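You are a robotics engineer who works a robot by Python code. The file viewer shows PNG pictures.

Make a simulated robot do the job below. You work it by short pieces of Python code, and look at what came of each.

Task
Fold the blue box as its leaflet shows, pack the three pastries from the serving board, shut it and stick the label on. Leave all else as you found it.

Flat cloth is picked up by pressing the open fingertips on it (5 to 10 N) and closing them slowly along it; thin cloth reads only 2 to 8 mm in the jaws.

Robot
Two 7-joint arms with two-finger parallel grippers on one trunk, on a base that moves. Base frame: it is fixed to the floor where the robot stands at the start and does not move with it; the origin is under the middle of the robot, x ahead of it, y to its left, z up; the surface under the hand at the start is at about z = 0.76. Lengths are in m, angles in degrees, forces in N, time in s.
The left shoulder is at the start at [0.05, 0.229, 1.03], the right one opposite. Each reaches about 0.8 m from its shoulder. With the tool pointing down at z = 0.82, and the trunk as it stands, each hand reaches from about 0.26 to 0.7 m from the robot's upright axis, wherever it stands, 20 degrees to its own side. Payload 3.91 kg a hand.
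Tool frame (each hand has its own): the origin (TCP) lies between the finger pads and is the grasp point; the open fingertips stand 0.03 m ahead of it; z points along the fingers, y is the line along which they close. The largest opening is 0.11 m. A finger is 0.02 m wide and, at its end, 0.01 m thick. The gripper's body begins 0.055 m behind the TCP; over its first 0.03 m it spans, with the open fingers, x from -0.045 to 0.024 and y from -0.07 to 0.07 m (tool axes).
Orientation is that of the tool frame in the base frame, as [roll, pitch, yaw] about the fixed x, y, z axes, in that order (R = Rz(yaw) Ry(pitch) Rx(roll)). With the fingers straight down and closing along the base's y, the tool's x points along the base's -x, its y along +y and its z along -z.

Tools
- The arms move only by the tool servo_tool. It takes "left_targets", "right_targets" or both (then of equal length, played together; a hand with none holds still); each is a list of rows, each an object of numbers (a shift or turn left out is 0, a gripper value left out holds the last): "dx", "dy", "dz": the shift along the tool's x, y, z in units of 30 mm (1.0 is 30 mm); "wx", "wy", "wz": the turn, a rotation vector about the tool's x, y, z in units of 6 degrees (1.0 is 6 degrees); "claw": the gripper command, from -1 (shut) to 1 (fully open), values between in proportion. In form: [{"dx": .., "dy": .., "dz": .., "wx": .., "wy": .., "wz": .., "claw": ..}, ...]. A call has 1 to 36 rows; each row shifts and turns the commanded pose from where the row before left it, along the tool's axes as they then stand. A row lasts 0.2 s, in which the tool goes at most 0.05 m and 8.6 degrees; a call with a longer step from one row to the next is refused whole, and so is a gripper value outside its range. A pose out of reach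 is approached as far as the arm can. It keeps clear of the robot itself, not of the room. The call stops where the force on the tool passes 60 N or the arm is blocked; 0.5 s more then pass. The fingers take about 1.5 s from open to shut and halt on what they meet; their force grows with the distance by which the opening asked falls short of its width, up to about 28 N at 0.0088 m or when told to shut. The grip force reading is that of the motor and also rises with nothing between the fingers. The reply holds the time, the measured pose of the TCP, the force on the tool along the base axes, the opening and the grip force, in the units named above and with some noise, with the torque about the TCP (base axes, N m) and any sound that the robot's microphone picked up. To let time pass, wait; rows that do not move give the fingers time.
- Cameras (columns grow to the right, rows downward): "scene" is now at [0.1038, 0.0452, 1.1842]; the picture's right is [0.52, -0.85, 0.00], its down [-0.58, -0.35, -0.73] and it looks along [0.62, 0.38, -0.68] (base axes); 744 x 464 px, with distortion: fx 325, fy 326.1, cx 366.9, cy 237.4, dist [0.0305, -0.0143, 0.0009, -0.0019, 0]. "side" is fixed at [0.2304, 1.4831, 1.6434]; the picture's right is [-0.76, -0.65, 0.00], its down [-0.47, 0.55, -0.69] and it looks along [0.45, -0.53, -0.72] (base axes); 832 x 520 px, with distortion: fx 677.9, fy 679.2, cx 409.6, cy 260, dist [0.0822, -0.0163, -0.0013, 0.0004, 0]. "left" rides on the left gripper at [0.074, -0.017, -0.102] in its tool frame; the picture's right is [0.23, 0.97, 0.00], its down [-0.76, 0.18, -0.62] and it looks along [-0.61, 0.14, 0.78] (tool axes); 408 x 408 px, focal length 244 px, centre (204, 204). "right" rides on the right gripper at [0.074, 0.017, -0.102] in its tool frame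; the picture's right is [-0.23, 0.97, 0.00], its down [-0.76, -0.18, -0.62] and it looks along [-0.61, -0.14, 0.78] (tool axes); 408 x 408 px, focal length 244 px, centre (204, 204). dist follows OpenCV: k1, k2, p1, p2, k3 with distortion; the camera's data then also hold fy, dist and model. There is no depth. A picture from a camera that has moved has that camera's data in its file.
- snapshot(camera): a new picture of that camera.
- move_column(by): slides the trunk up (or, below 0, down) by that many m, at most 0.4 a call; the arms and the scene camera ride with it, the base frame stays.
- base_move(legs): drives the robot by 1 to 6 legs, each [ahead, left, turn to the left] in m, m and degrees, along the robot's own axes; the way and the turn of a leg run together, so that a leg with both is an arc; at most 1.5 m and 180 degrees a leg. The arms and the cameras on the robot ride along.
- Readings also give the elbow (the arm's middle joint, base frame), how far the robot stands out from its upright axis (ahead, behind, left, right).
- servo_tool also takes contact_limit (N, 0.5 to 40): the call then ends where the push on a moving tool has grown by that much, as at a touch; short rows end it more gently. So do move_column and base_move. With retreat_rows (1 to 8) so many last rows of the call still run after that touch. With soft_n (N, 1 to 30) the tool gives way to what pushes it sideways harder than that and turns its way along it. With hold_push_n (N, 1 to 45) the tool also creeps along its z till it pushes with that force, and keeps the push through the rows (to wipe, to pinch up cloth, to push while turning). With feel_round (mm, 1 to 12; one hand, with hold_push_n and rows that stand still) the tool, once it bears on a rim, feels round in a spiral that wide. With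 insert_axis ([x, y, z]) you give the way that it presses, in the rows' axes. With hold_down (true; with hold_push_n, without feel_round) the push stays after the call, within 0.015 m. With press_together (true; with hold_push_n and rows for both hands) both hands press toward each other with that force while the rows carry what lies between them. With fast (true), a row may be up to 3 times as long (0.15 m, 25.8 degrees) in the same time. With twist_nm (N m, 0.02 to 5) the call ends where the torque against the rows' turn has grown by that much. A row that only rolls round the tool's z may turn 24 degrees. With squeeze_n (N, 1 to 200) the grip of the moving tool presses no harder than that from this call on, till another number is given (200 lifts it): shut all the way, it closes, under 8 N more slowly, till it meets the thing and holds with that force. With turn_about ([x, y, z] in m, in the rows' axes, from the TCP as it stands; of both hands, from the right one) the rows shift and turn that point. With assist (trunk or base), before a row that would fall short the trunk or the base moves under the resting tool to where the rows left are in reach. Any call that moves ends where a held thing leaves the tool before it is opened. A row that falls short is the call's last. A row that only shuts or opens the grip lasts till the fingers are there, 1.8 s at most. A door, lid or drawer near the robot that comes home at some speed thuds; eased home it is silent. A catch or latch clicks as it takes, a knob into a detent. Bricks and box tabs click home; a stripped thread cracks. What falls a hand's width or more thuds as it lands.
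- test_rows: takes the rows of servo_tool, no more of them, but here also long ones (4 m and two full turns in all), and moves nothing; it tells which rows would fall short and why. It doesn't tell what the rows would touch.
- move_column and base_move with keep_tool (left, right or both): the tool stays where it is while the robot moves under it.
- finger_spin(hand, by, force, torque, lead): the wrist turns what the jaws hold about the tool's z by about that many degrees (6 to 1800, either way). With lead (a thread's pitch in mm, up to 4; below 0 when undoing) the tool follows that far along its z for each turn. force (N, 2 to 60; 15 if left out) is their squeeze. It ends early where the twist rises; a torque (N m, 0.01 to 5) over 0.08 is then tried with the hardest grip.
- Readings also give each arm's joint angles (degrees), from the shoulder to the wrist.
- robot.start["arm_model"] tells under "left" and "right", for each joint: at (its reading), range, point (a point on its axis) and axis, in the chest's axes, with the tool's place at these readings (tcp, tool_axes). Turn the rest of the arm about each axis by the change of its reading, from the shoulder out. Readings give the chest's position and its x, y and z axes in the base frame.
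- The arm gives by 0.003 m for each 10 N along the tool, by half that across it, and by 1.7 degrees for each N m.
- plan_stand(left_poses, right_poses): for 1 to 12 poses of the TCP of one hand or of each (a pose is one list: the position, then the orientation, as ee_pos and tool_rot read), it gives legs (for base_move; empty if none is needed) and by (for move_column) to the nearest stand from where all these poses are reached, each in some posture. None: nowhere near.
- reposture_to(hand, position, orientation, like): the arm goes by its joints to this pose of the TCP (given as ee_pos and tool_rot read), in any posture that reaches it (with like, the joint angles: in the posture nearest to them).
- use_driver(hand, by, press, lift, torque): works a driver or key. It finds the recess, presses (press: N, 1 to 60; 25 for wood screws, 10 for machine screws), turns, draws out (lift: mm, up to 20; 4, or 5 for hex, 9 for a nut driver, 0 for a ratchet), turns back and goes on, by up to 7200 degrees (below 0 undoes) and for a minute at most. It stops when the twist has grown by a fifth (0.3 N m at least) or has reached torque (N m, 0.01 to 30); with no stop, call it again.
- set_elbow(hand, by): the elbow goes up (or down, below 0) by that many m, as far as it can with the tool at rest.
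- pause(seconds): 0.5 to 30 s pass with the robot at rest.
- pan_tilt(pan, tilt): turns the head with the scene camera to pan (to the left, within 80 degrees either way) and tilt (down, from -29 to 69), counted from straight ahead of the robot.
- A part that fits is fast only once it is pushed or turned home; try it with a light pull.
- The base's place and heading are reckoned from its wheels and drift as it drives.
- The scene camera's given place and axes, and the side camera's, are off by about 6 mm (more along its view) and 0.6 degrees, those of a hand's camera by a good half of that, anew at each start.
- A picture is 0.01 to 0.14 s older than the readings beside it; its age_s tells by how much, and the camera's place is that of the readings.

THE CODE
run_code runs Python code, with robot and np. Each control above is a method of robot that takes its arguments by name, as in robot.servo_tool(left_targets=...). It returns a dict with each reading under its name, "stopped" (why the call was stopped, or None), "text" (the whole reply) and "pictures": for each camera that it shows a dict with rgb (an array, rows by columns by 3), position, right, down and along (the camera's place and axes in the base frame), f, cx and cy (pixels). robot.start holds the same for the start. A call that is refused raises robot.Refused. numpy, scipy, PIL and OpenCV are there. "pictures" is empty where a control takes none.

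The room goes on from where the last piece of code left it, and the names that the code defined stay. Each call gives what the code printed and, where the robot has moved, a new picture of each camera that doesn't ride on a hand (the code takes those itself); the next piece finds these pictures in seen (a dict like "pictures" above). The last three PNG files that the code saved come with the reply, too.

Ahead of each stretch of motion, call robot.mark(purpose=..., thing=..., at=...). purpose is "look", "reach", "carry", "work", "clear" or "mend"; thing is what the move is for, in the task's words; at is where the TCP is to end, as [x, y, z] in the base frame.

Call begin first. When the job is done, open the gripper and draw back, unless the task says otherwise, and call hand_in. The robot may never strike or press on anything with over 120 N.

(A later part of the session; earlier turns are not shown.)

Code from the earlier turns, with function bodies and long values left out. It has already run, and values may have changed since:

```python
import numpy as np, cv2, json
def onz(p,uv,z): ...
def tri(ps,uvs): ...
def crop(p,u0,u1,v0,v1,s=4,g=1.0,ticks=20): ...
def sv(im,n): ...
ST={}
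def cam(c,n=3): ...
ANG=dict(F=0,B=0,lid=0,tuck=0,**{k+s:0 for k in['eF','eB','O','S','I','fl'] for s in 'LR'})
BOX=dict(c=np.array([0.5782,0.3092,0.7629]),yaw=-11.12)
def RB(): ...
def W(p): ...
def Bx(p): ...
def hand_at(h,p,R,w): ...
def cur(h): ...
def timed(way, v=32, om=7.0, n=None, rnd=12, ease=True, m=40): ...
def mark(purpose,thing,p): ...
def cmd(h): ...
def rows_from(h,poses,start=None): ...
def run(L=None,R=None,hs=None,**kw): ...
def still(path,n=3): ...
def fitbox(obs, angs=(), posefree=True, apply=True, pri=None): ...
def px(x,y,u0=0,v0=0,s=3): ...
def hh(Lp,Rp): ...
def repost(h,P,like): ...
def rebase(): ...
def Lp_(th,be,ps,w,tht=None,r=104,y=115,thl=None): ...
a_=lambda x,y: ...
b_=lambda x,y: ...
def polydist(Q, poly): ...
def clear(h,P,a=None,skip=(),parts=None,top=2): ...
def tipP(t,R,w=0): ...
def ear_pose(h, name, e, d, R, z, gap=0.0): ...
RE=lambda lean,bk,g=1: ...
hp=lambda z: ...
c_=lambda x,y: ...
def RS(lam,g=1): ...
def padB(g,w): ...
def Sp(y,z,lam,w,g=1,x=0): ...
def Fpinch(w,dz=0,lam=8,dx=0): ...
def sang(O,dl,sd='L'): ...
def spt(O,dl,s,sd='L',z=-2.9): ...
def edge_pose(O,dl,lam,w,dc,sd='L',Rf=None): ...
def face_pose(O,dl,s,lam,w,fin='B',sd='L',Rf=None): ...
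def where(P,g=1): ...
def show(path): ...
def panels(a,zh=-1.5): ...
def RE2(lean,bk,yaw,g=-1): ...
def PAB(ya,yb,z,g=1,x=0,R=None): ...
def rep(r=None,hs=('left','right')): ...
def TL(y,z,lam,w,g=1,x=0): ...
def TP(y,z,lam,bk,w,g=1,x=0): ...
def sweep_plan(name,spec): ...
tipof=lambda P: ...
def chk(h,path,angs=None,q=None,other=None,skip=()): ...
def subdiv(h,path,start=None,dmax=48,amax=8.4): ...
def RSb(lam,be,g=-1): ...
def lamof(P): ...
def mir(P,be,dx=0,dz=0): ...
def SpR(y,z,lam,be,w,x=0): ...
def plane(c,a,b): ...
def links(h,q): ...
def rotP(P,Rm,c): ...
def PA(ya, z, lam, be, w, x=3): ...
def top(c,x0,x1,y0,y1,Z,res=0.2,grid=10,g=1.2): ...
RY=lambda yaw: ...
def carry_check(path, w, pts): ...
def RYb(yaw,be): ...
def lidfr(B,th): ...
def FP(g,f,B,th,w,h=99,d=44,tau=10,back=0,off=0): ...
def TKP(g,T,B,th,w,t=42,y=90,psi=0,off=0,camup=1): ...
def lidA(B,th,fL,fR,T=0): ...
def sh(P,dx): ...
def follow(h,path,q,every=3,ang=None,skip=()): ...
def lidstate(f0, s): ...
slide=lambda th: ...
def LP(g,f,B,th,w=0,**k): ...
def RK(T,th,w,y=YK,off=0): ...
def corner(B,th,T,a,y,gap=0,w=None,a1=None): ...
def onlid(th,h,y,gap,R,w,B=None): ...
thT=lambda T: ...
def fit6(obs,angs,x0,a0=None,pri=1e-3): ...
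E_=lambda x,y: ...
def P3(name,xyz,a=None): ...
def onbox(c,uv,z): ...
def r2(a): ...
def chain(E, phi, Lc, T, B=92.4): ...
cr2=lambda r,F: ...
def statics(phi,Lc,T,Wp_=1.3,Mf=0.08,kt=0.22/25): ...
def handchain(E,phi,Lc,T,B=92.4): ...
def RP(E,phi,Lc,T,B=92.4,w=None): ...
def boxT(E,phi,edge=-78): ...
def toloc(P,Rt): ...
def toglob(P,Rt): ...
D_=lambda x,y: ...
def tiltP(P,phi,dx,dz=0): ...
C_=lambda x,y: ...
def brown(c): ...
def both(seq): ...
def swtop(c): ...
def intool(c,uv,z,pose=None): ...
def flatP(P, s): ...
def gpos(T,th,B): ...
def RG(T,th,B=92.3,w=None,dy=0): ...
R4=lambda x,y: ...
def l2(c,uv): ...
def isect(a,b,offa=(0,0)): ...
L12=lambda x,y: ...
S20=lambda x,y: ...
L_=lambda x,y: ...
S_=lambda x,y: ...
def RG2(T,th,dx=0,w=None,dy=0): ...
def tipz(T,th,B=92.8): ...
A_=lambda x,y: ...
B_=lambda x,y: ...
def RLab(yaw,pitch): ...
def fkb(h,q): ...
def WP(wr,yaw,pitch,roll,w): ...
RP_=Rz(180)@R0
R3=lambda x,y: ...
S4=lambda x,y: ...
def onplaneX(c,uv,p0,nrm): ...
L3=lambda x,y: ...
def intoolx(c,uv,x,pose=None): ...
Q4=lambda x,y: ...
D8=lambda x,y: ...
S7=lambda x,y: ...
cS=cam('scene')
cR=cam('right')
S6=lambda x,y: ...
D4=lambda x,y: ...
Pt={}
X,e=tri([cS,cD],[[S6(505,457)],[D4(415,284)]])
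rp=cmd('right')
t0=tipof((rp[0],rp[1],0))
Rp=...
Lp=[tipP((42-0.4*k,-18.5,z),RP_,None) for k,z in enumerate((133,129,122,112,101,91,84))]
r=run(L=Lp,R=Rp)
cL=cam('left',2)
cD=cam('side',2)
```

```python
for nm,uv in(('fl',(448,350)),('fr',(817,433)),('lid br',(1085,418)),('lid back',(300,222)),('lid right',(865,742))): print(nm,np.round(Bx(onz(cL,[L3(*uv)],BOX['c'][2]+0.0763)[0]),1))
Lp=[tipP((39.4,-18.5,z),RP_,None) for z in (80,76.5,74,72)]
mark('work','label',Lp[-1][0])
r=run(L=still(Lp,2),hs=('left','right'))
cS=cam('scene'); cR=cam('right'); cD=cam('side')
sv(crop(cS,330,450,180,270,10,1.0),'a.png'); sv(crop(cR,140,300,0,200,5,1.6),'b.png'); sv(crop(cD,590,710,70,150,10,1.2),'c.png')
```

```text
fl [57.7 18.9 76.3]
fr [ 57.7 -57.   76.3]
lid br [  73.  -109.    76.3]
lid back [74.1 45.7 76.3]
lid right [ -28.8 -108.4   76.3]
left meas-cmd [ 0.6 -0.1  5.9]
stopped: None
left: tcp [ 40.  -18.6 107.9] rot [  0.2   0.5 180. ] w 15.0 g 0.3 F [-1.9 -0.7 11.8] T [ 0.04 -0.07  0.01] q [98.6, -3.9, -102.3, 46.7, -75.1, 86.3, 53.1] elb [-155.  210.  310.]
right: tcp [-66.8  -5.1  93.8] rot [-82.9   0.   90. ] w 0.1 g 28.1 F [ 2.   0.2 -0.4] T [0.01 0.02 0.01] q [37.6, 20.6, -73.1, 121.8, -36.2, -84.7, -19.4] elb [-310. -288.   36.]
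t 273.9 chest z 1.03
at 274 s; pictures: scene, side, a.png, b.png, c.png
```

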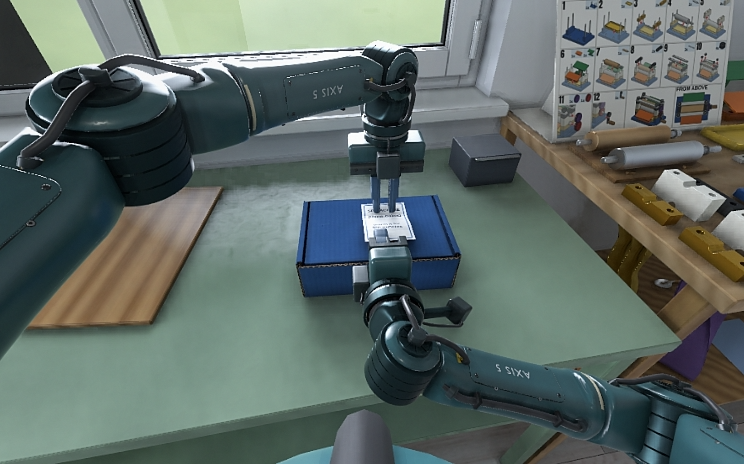

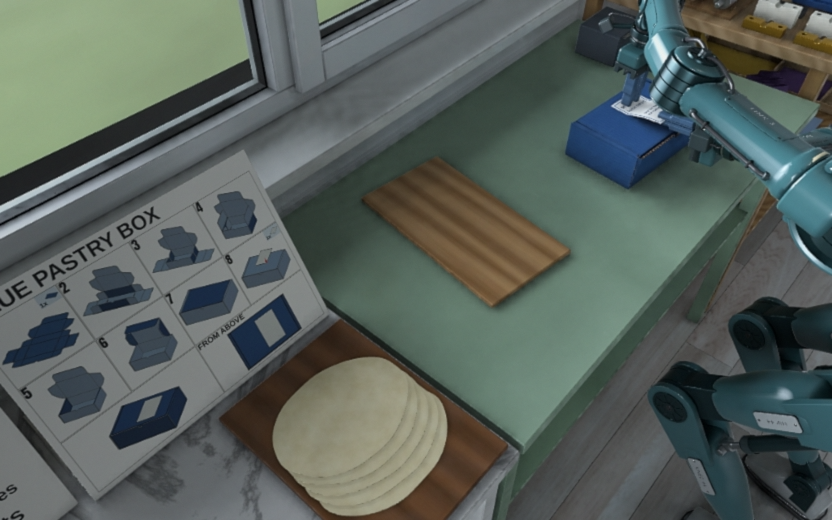

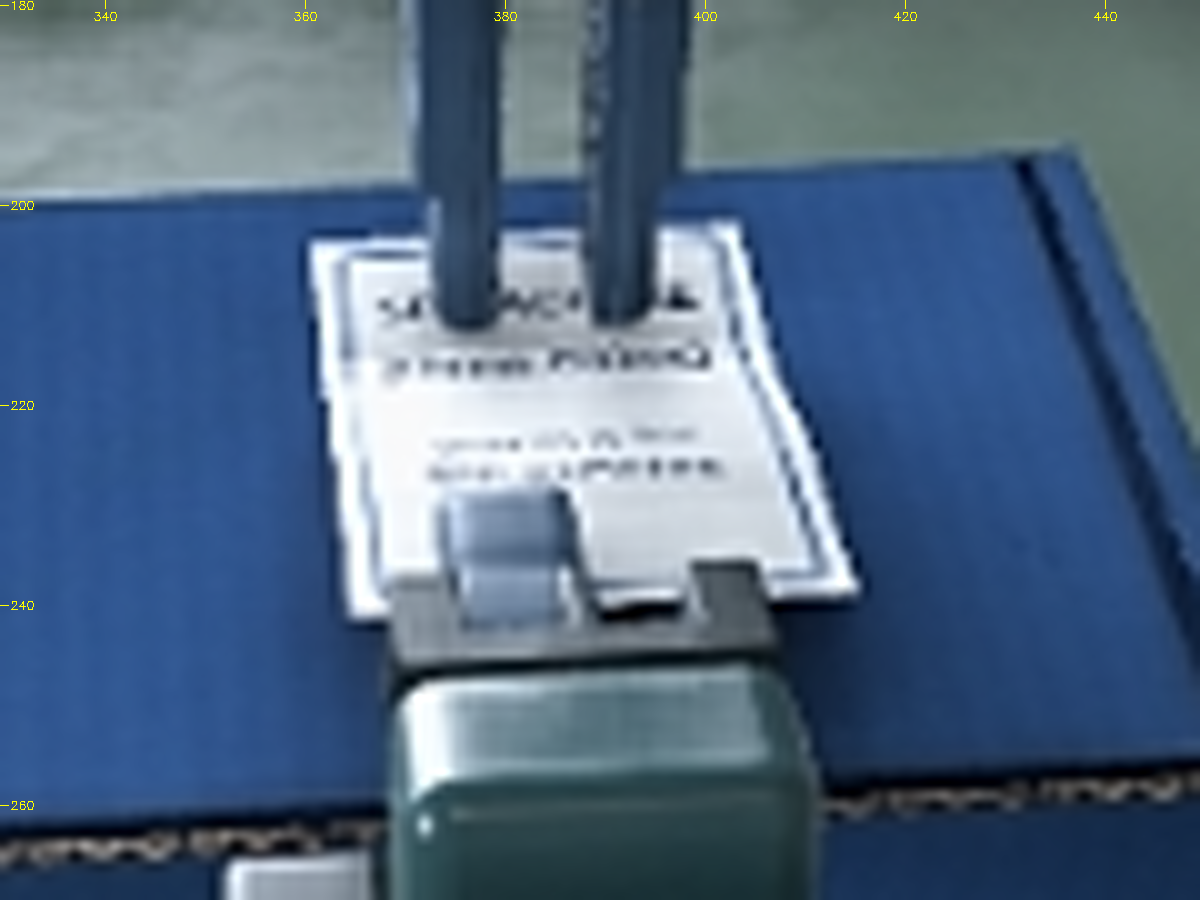

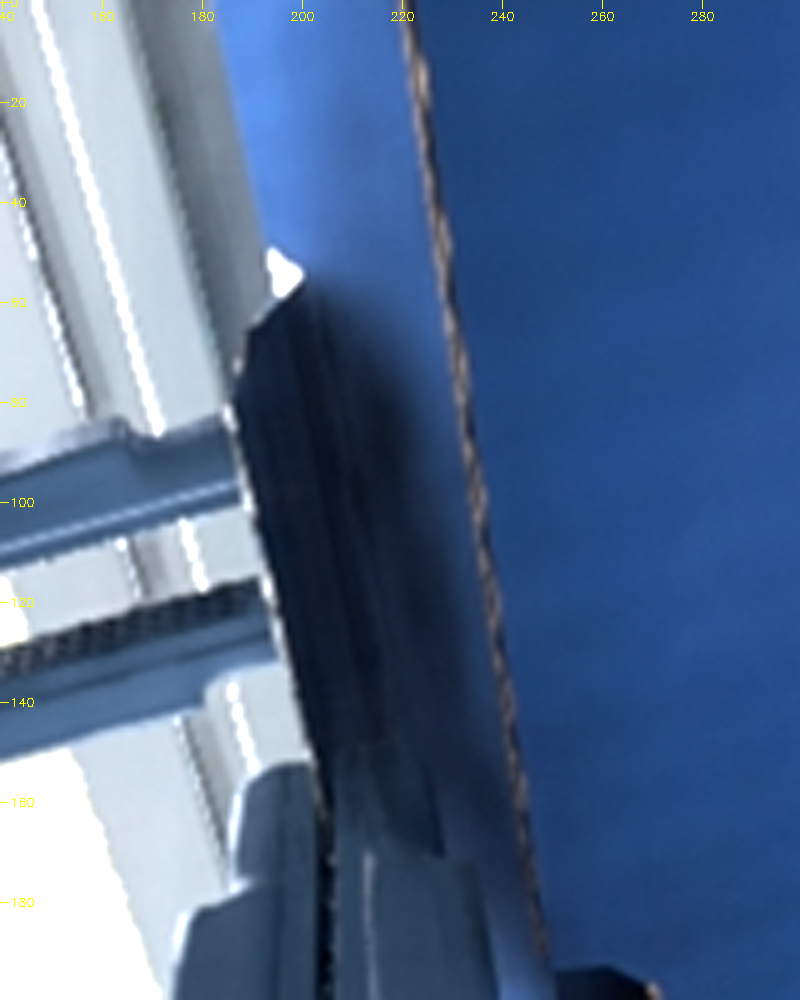

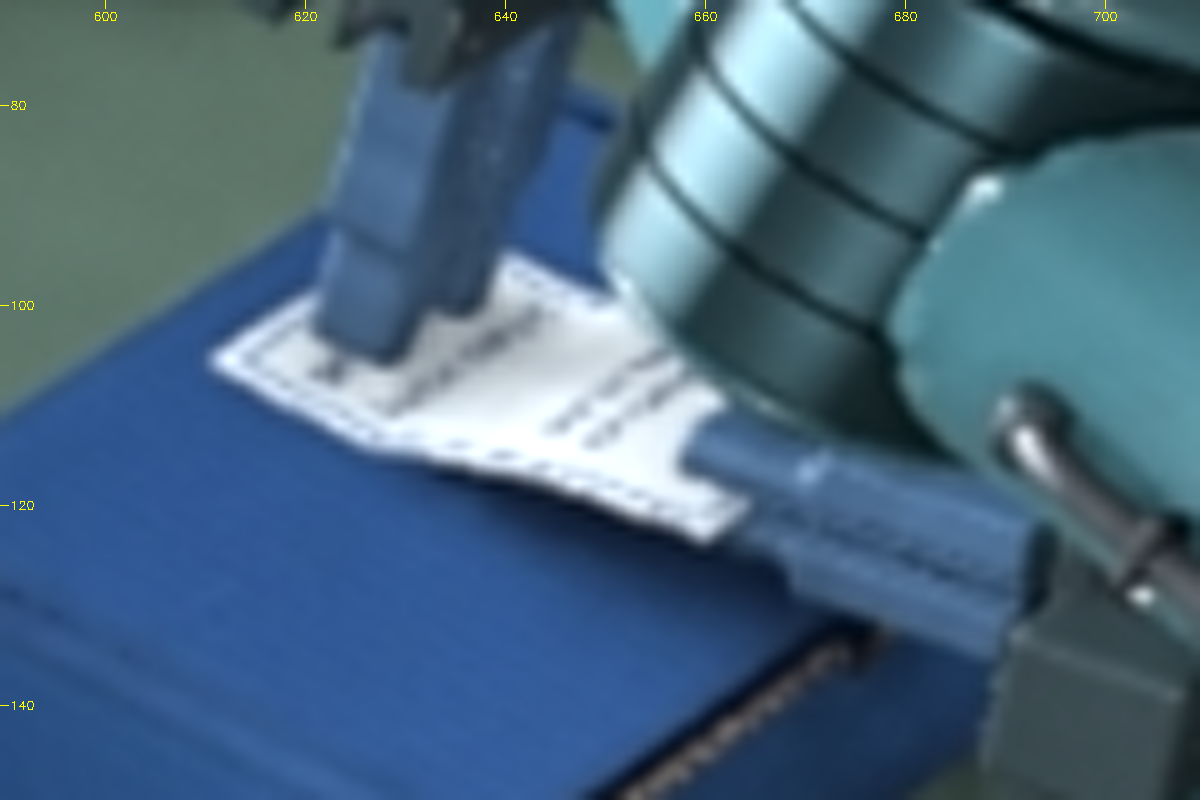

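```python
rp=cmd('right'); t0=tipof((rp[0],rp[1],0))
Rp=[(rp[0],rp[1],6.0)]+[tipP(t0+np.array(d),rp[1],None) for d in((-4,0,0.5),(-13,0,1.5),(-25,0,3),(-38,-1,4.5))]
mark('clear','label',Rp[-1][0])
r=run(R=Rp,hs=('left','right'))
cS=cam('scene'); cR=cam('right'); cD=cam('side')
sv(crop(cS,330,450,180,270,10,1.0),'a.png'); sv(crop(cR,140,300,0,200,5,1.6),'b.png'); sv(crop(cD,590,710,70,150,10,1.2),'c.png')
```

```text
right meas-cmd [ 1.8 -0.6 -1. ]
stopped: None
left: tcp [ 39.9 -18.6 107.9] rot [  0.2   0.5 180. ] w 15.0 g 0.6 F [-1.8 -0.9  9.9] T [ 0.02 -0.07 -0.01] q [98.5, -3.9, -102.4, 46.7, -75.1, 86.2, 53.1] elb [-156.  210.  311.]
right: tcp [-104.8   -5.6   98.2] rot [-82.9   0.1  89.9] w 6.6 g 0.0 F [ 0.3 -0.1  0. ] T [ 0.   -0.03  0.01] q [35.4, 21.0, -76.1, 128.0, -39.8, -90.1, -21.0] elb [-317. -291.   29.]
t 275.7 chest z 1.0305
at 276 s; pictures: scene, side, a.png, b.png, c.png
```

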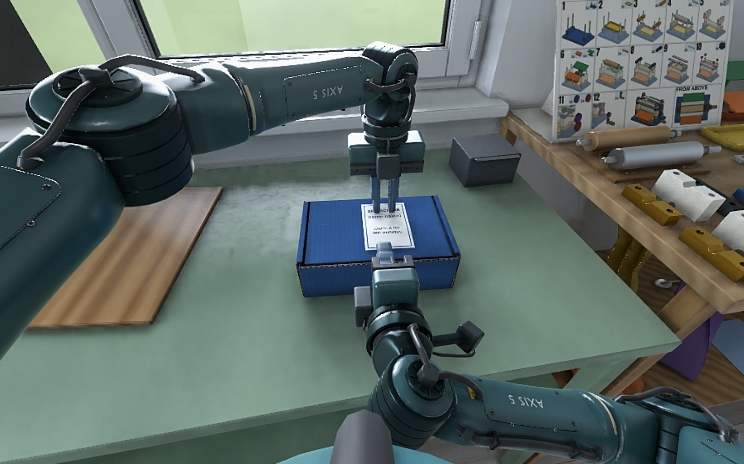

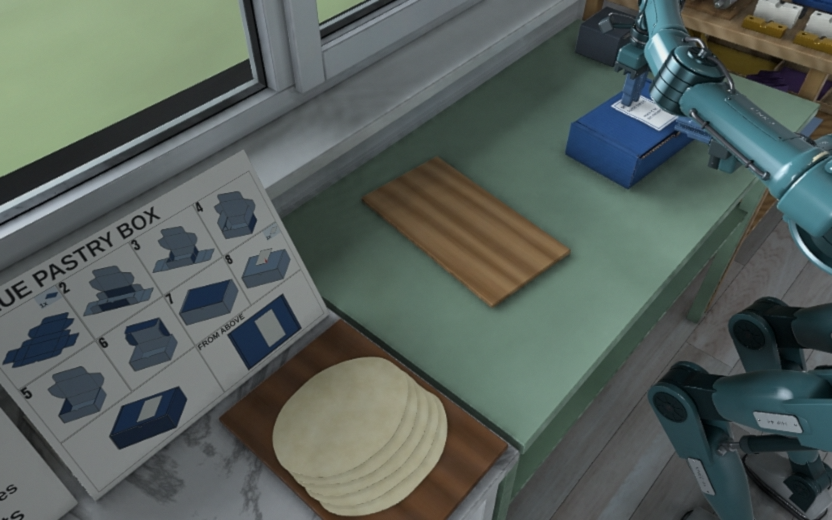

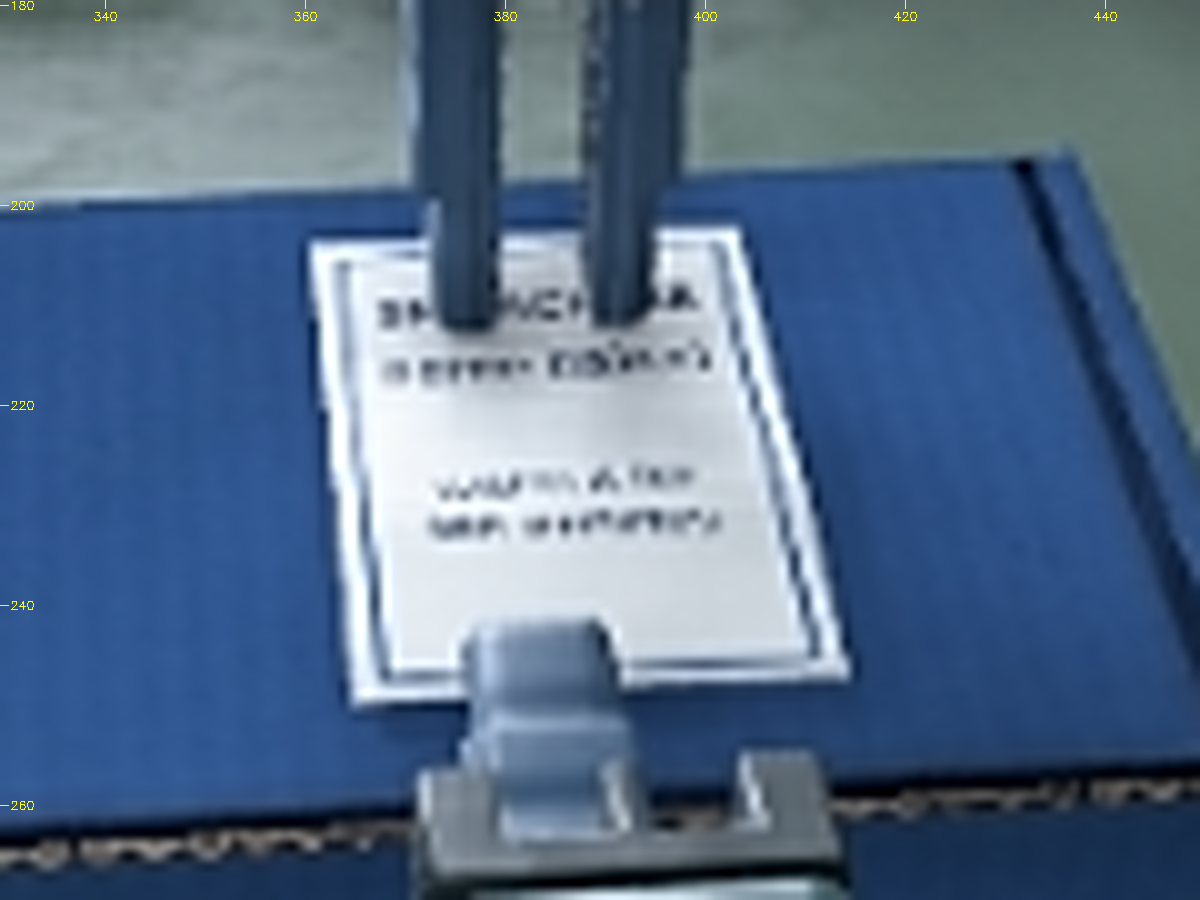

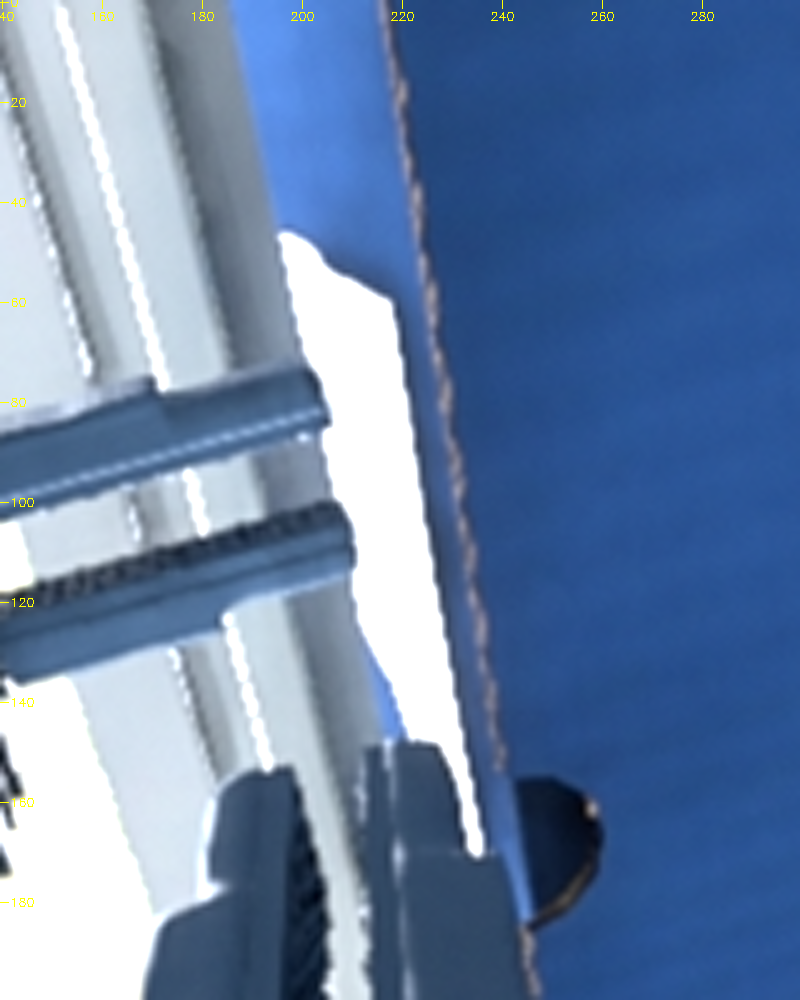

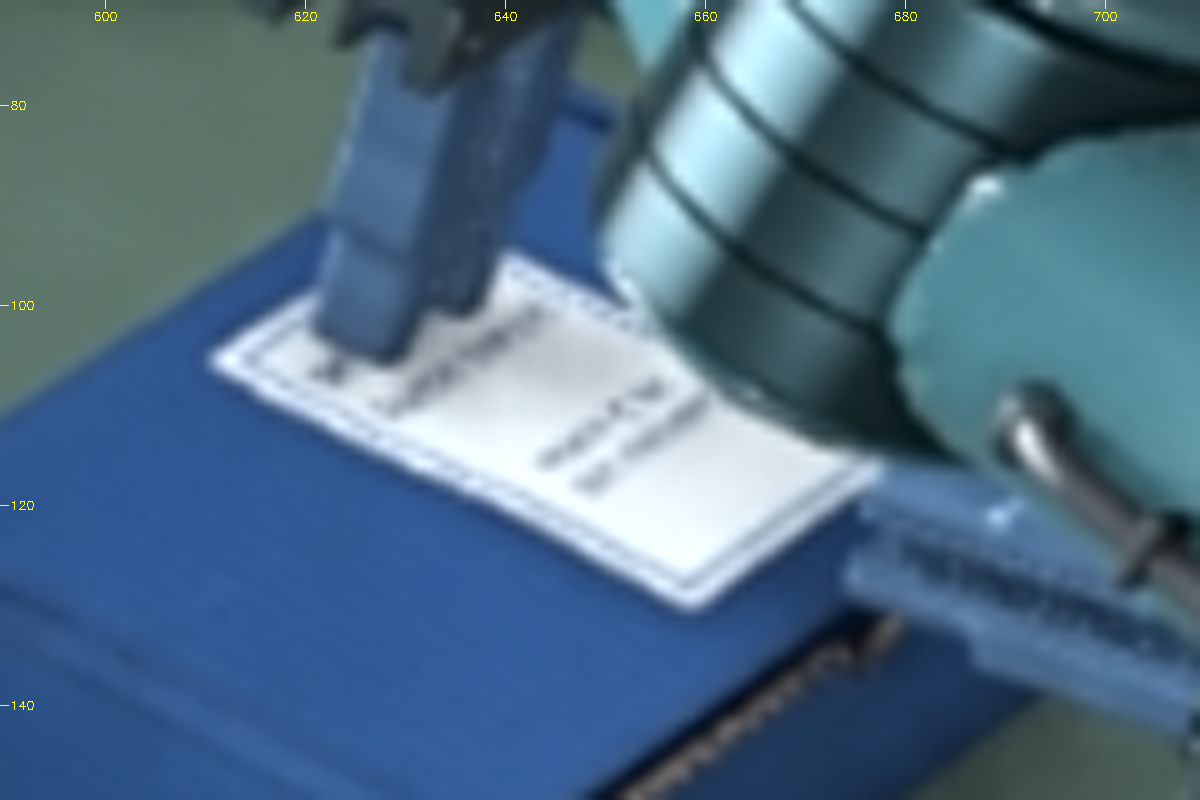

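```python
rp=cmd('right')
way=[(rp[0],rp[1],6),tipP((-90,-50,122),RLab(2,7),25),tipP((-70,-165,150),RLab(6,7),60),tipP((-25,-250,165),RLab(10,7),80)]
n=15
Rp=timed(way,v=28,om=5,rnd=25,n=n)
xs=np.r_[37,np.linspace(31,-43,11),-46,-46,-46]
Lp=[tipP((x,-18.5,72.3+(x-40)/86*2.8),RP_,None) for x in xs]
print(len(Rp),len(Lp)); q=follow('right',Rp,ST['right_joint angles'],2)
print(min(hh((a[0],a[1],15),b)[0] for a,b in zip(Lp,Rp)),[clear('right',P,ANG,top=1) for P in Rp[::3]],min(float(W(v)[:,1].min()) for v in hand_at('right',*Rp[-1]).values()))
t=robot.test_rows(right_targets=rows_from('right',Rp))['text']; print(t[:300])
if 'every row' in t and len(Rp)==len(Lp):
    mark('work','label',Lp[-1][0])
    r=run(L=Lp,R=Rp)
    cS=cam('scene'); cL=cam('left'); cD=cam('side')
    sv(crop(cS,280,480,170,320,6,1.0),'a.png'); sv(crop(cL,0,408,0,270,3,0.9),'b.png'); sv(crop(cD,560,720,60,200,7,1.2),'c.png')
```

```text
15 15
  right 0 [-79. -12. 100.] [ 35.  23. -76. 130. -39. -90. -21.] 0.0 [-323. -298.   32.]
  right 2 [-87. -44. 117.] [ 36.  30. -73. 137. -35. -89. -22.] 0.0 [-332. -333.   46.]
  right 4 [-85. -81. 129.] [ 36.  39. -69. 142. -29. -84. -20.] 0.0 [-347. -377.   70.]
  right 6 [ -78. -119.  139.] [  8.  31. -35. 144. -22. -65. -45.] 1.4 [-445. -339.    2.]
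  right 7 [ -75. -138.  143.] [ -0.  21. -21. 144. -12. -58. -62.] 4.0 [-479. -292.  -23.]
  right 8 [ -70. -157.  148.] [  0.  25. -16. 144.  -5. -56. -62.] 3.4 [-479. -311.  -16.]
  right 10 [ -55. -193.  155.] [  1.  33.  -8. 142.   7. -53. -62.] 0.0 [-478. -352.    7.]
  right 12 [ -37. -227.  161.] [  2.  40.  -3. 137.  18. -46. -62.] 0.0 [-477. -387.   33.]
  right 14 [ -25. -250.  165.] [  2.  45.  -0. 133.  24. -42. -63.] 0.0 [-478. -407.   51.]
43.4 [[(10.5, 'F', 'fp')], [(26.1, 'F', 'fp')], [(30.2, 'SR', 'fp')], [(55.7, 'SR', 'fp')], [(103.9, 'SR', 'fp')]] -0.06339354426108562
right hand would fall short: row 7, 8 (row 7: joint 4 at its end (1 is at the shoulder); short by 0.007 m and 0.0 degrees; another posture of the arm reaches the last pose; with assist the robot looks for a place from which the rows are in reach)
at 276 s; pictures: scene, side
```

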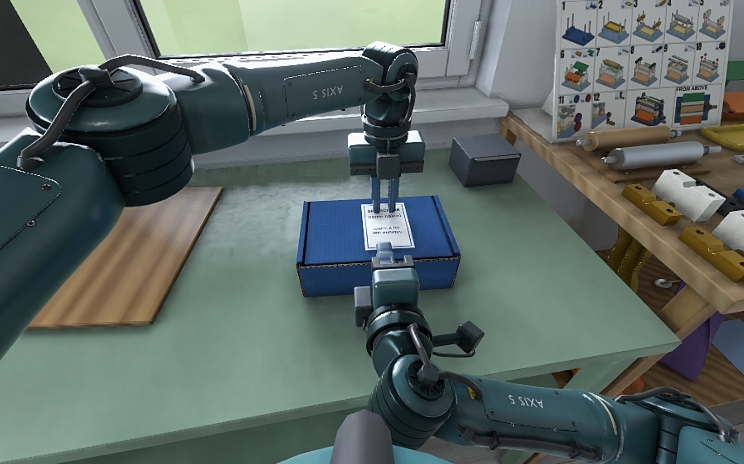

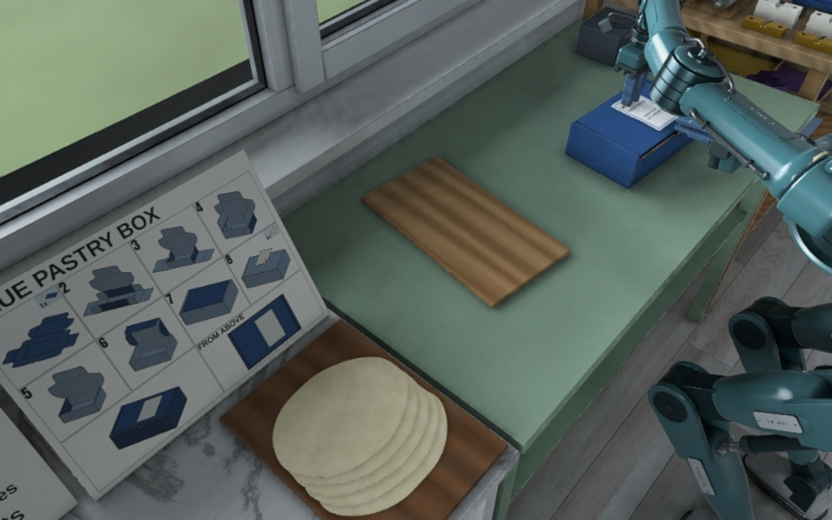

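```python
way=[(rp[0],rp[1],6),tipP((-88,-48,122),RLab(10,7),25),tipP((-80,-150,148),RLab(28,7),60),tipP((-68,-235,165),RLab(36,7),80)]
Rp=timed(way,v=28,om=5,rnd=25,n=n)
print(len(Rp),len(Lp)); q=follow('right',Rp,ST['right_joint angles'],2)
print(min(hh((a[0],a[1],15),b)[0] for a,b in zip(Lp,Rp)),[clear('right',P,ANG,top=1) for P in Rp[::3]],min(float(W(v)[:,1].min()) for v in hand_at('right',*Rp[-1]).values()))
t=robot.test_rows(right_targets=rows_from('right',Rp))['text']; print(t[:300])
if 'every row' in t and len(Rp)==len(Lp):
    mark('work','label',Lp[-1][0])
    r=run(L=Lp,R=Rp)
    cS=cam('scene'); cL=cam('left'); cD=cam('side')
    sv(crop(cS,280,480,170,320,6,1.0),'a.png'); sv(crop(cL,0,408,0,270,3,0.9),'b.png'); sv(crop(cD,560,720,60,200,7,1.2),'c.png')
```

```text
15 15
  right 0 [-78. -11. 100.] [ 36.  24. -76. 130. -38. -88. -21.] 0.0 [-323. -303.   34.]
  right 2 [-85. -39. 116.] [ 37.  34. -73. 138. -31. -81. -20.] 0.0 [-337. -356.   59.]
  right 4 [-86. -72. 128.] [ 38.  48. -69. 143. -23. -69. -17.] 0.0 [-363. -413.  100.]
  right 6 [ -83. -106.  137.] [ 39.  63. -65. 144. -18. -52. -11.] 0.0 [-402. -459.  152.]
  right 8 [ -80. -140.  145.] [ 39.  76. -62. 141. -17. -33.  -3.] 0.0 [-444. -485.  202.]
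  right 10 [ -76. -176.  153.] [ 37.  84. -57. 137. -26. -18.  11.] 0.0 [-474. -494.  238.]
  right 12 [ -71. -212.  160.] [ 36.  90. -54. 131. -72.  -8.  61.] 0.0 [-494. -496.  264.]
  right 14 [ -68. -235.  165.] [  25.   94.  -43.  126. -125.  -10.  116.] 0.0 [-500. -495.  279.]
43.0 [[(10.3, 'F', 'fp')], [(24.8, 'F', 'fp')], [(29.1, 'SR', 'fp')], [(45.4, 'OR', 'fp')], [(93.0, 'SR', 'fp')]] -0.09239780631703842
every row is in reach
left meas-cmd [4.4 0.5 7.3]
right meas-cmd [-0.  -1.8  1. ]
stopped: None
left: tcp [-41.6 -18.  106.8] rot [   0.2    1.  -179.8] w 15.0 g 0.0 F [ 5.2  0.4 13.4] T [ 0.04 -0.26  0.  ] q [103.2, 5.3, -103.7, 76.4, -75.0, 80.9, 72.4] elb [-153.  264.  337.]
right: tcp [ -92.1 -254.3  169.7] rot [-82.8   0.  126. ] w 80.3 g 0.0 F [-0.3 -0.6  1.2] T [ 0.    0.   -0.01] q [22.9, 94.0, -41.3, 126.0, -124.5, -10.8, 115.4] elb [-498. -498.  284.]
t 279.5 chest z 1.0329
at 280 s; pictures: scene, side, a.png, b.png, c.png
```

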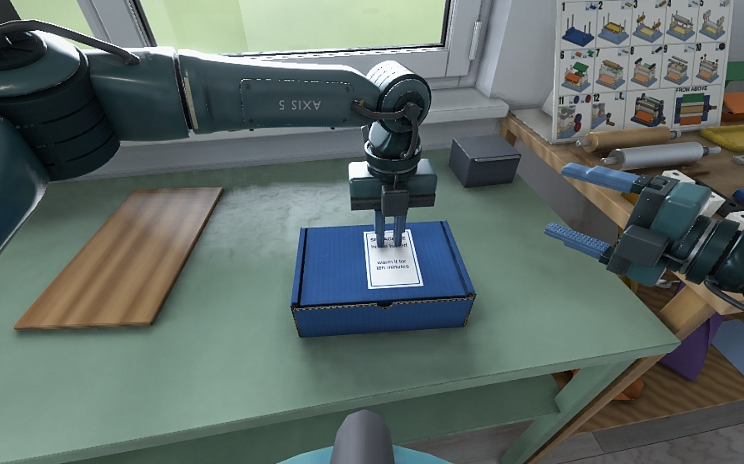

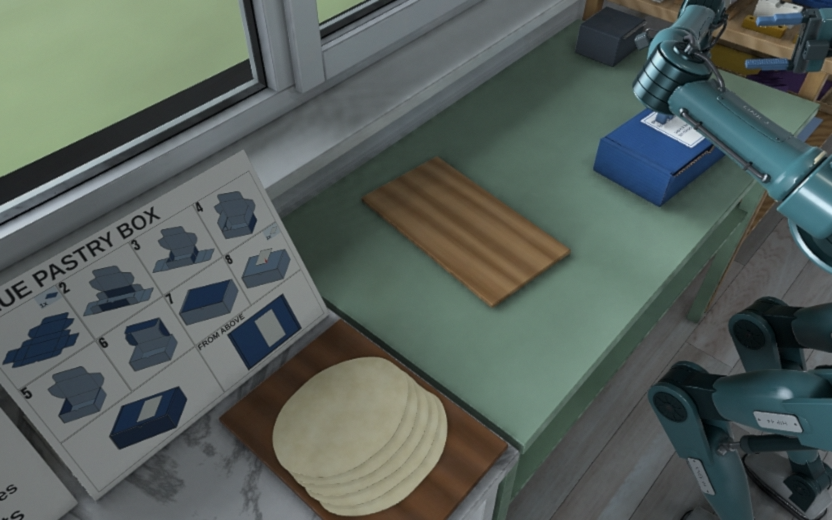

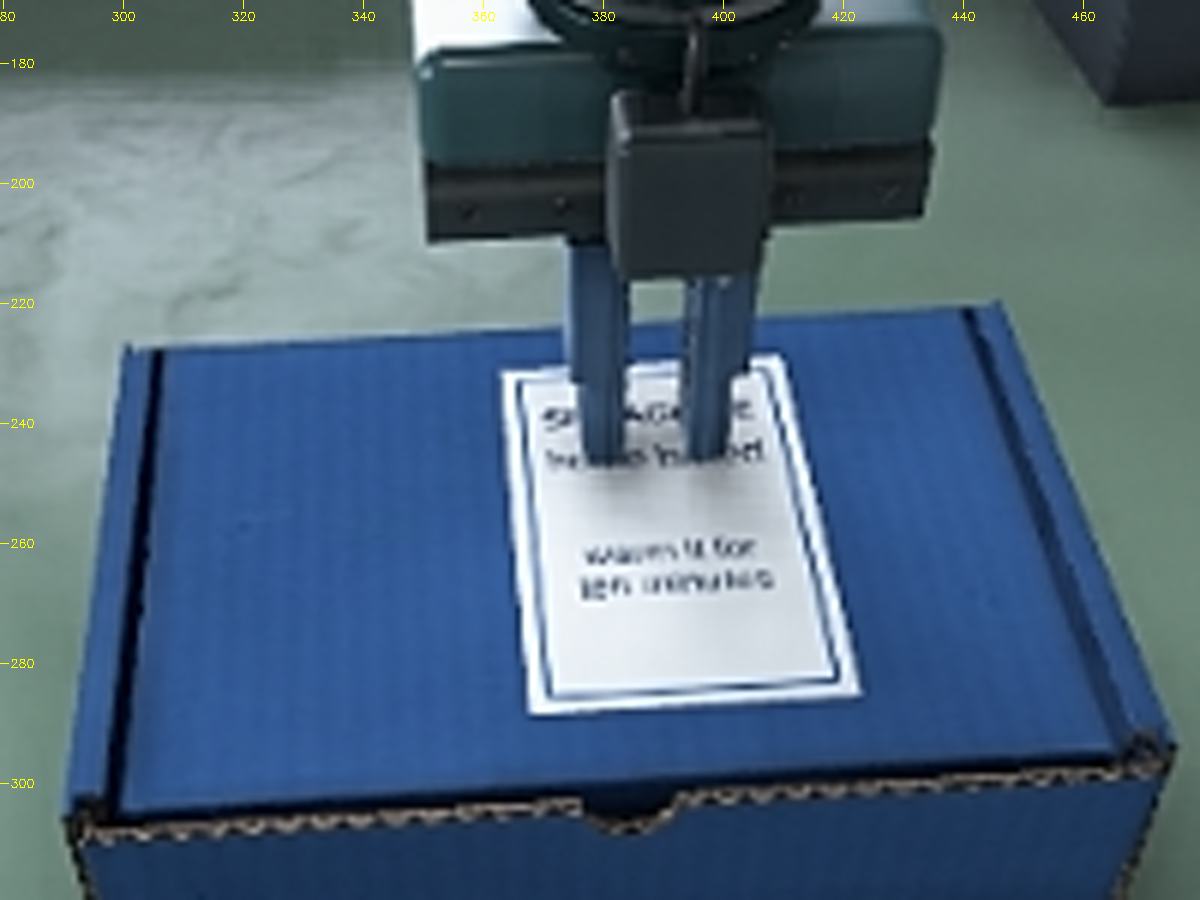

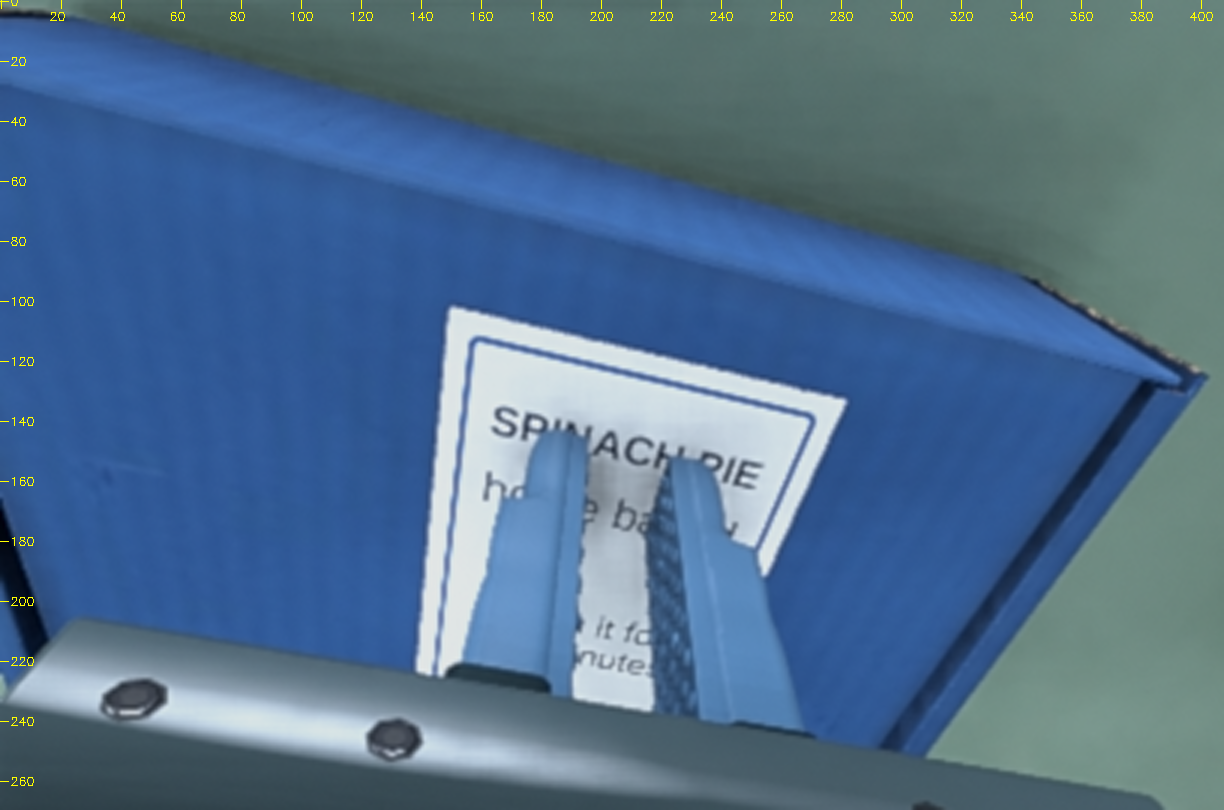

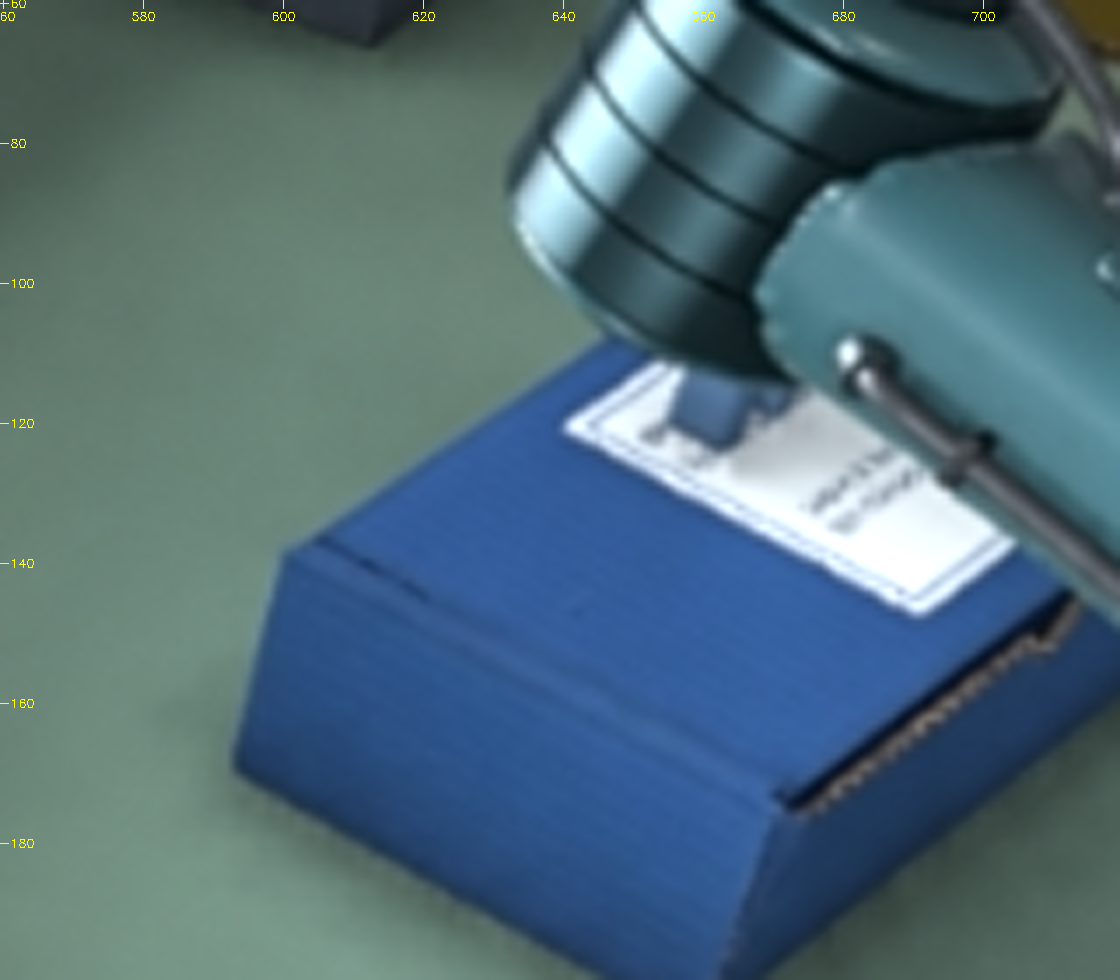

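```python
BOX['c']=W(np.array([-74.,0,0])).reshape(3).copy()
S6=lambda x,y:px(x,y,280,170,6); D7=lambda x,y:px(x,y,560,60,7)
obs=[(cS,S6(165,351),'lid',(154,110,-3)),(cS,S6(963,309),'lid',(154,-110,-3)),(cS,S6(120,811),'lid',(304,110,-3)),(cS,S6(1120,752),'lid',(304,-110,-3)),(cS,(299.5,336.5),'F',(-77,120,-3),2),(cS,(465,325.5),'F',(-77,-120,-3),2),
(cL,L3(1141,381),'lid',(154,-110,-3)),(cL,L3(1209,376),'OR',(77,-197,-3),2),(cL,L3(1022,277),'B',(77,-118,-3),2),(cD,D7(235,768),'OL',(77,120,-3)),(cD,D7(283,553),'OL',(77,197,-3)),(cD,D7(778,800),'OL',(-77,197,-3))]
fitbox(obs,('B','lid'))
print(BOX); rep(hs=('left',))
for nm,uv,z in(('fl',(502,371),76.5),('fr',(779,354),76.5),('nl',(530,715),74),('nr',(863,694),74)): print(nm,np.round(Bx(onz(cS,[S6(*uv)],BOX['c'][2]+z/1000)[0]),1))
for nm,uv in(('fl',(450,306)),('fr',(848,400))): print(nm,np.round(Bx(onz(cL,[L3(*uv)],BOX['c'][2]+0.0765)[0]),1))
print('front edge world x',W(np.array([[-84,120,0],[-84,-120,0.]]))[:,0])
```

```text
shift [2.2 1.4 0.1] {'B': np.float64(92.7), 'lid': np.float64(88.1)} res [-0.2  0.2 -0.5  0.5 -0.2  0.2 -0.3 -0.2  0.2  1.  -1.1  1.   1.6  1.   0.7  0.3 -1.  -1.9 -0.6  1.1  0.1  0.8 -0.7  2.3]
{'c': array([0.5596, 0.3009, 0.7624]), 'yaw': np.float64(-6.7479827309942895)}
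left: tcp [ 30.2 -19.4 106.8] rot [   0.2    1.  -180. ] w 15.0 g 0.0 F [ 5.2  0.4 13.4] T [ 0.04 -0.26  0.  ] q [103.2, 5.3, -103.7, 76.4, -75.0, 80.9, 72.4] elb [-80. 262. 337.]
t 279.5 chest z 1.0329
fl [59.  18.7 76.5]
fr [ 60.2 -57.   76.5]
nl [-56.4  19.4  74. ]
nr [-56. -57.  74.]
fl [58.1 19.  76.5]
fr [ 57.8 -56.7  76.5]
front edge world x [0.4903 0.4621]
at 280 s; pictures: none, as the robot has not moved
```

```python
lp=cmd('left'); t0=tipof((lp[0],lp[1],0)); print(t0)
T_=lambda x,z:tipP((x,-19.5,z),RP_,None)
Lp=[T_(28.5,74),T_(27,82),T_(14,87),T_(1,83),T_(-1,77),T_(-1,73),T_(-1,70)]
mark('work','label',Lp[-1][0])
r=run(L=still(Lp,3))
F1=(RB().T@np.array(r['left_mean force']))[2] if 'left_mean force' in r else None
z1=cur('left')[0][2]-30; print('middle',F1,z1)
if not r.get('stopped') and F1 is not None and 5<F1<20:
    zc=z1-1.3-5.5
    Lp=[T_(-1,76),T_(-4,83),T_(-21,87),T_(-38,82),T_(-40.5,76),T_(-40.5,zc+3),T_(-40.5,zc)]
    mark('work','label',Lp[-1][0])
    r=run(L=still(Lp,3)); print('near',cur('left')[0][2]-30)
cS=cam('scene'); cL=cam('left'); cD=cam('side')
sv(crop(cS,280,490,200,350,6,1.0),'a.png'); sv(crop(cL,0,408,0,270,3,0.9),'b.png'); sv(crop(cD,580,740,70,215,7,1.2),'c.png')
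```

```text
[ 25.7784 -19.907   69.5   ]
left meas-cmd [1.2 0.5 5.7]
stopped: None
left: tcp [  0.2 -19.  105.7] rot [ -0.    0.4 179.8] w 15.0 g 0.1 F [-0.5  2.  12.2] T [ 0.05 -0.06  0.  ] q [104.1, 6.7, -103.3, 83.5, -74.9, 80.2, 77.8] elb [-84. 267. 338.]
t 281.6 chest z 1.0329
middle 12.25 75.6999999999999
left meas-cmd [-0.6  0.1  5.5]
stopped: None
left: tcp [-41.1 -19.4 104.4] rot [ -0.    0.4 179.8] w 15.0 g 0.0 F [-1.1  1.8 12. ] T [ 0.05 -0.07  0.  ] q [105.3, 8.0, -103.0, 92.5, -75.4, 78.8, 85.3] elb [-87. 274. 347.]
t 283.7 chest z 1.0329
near 74.39999999999993
at 284 s; pictures: scene, side, a.png, b.png, c.png
```

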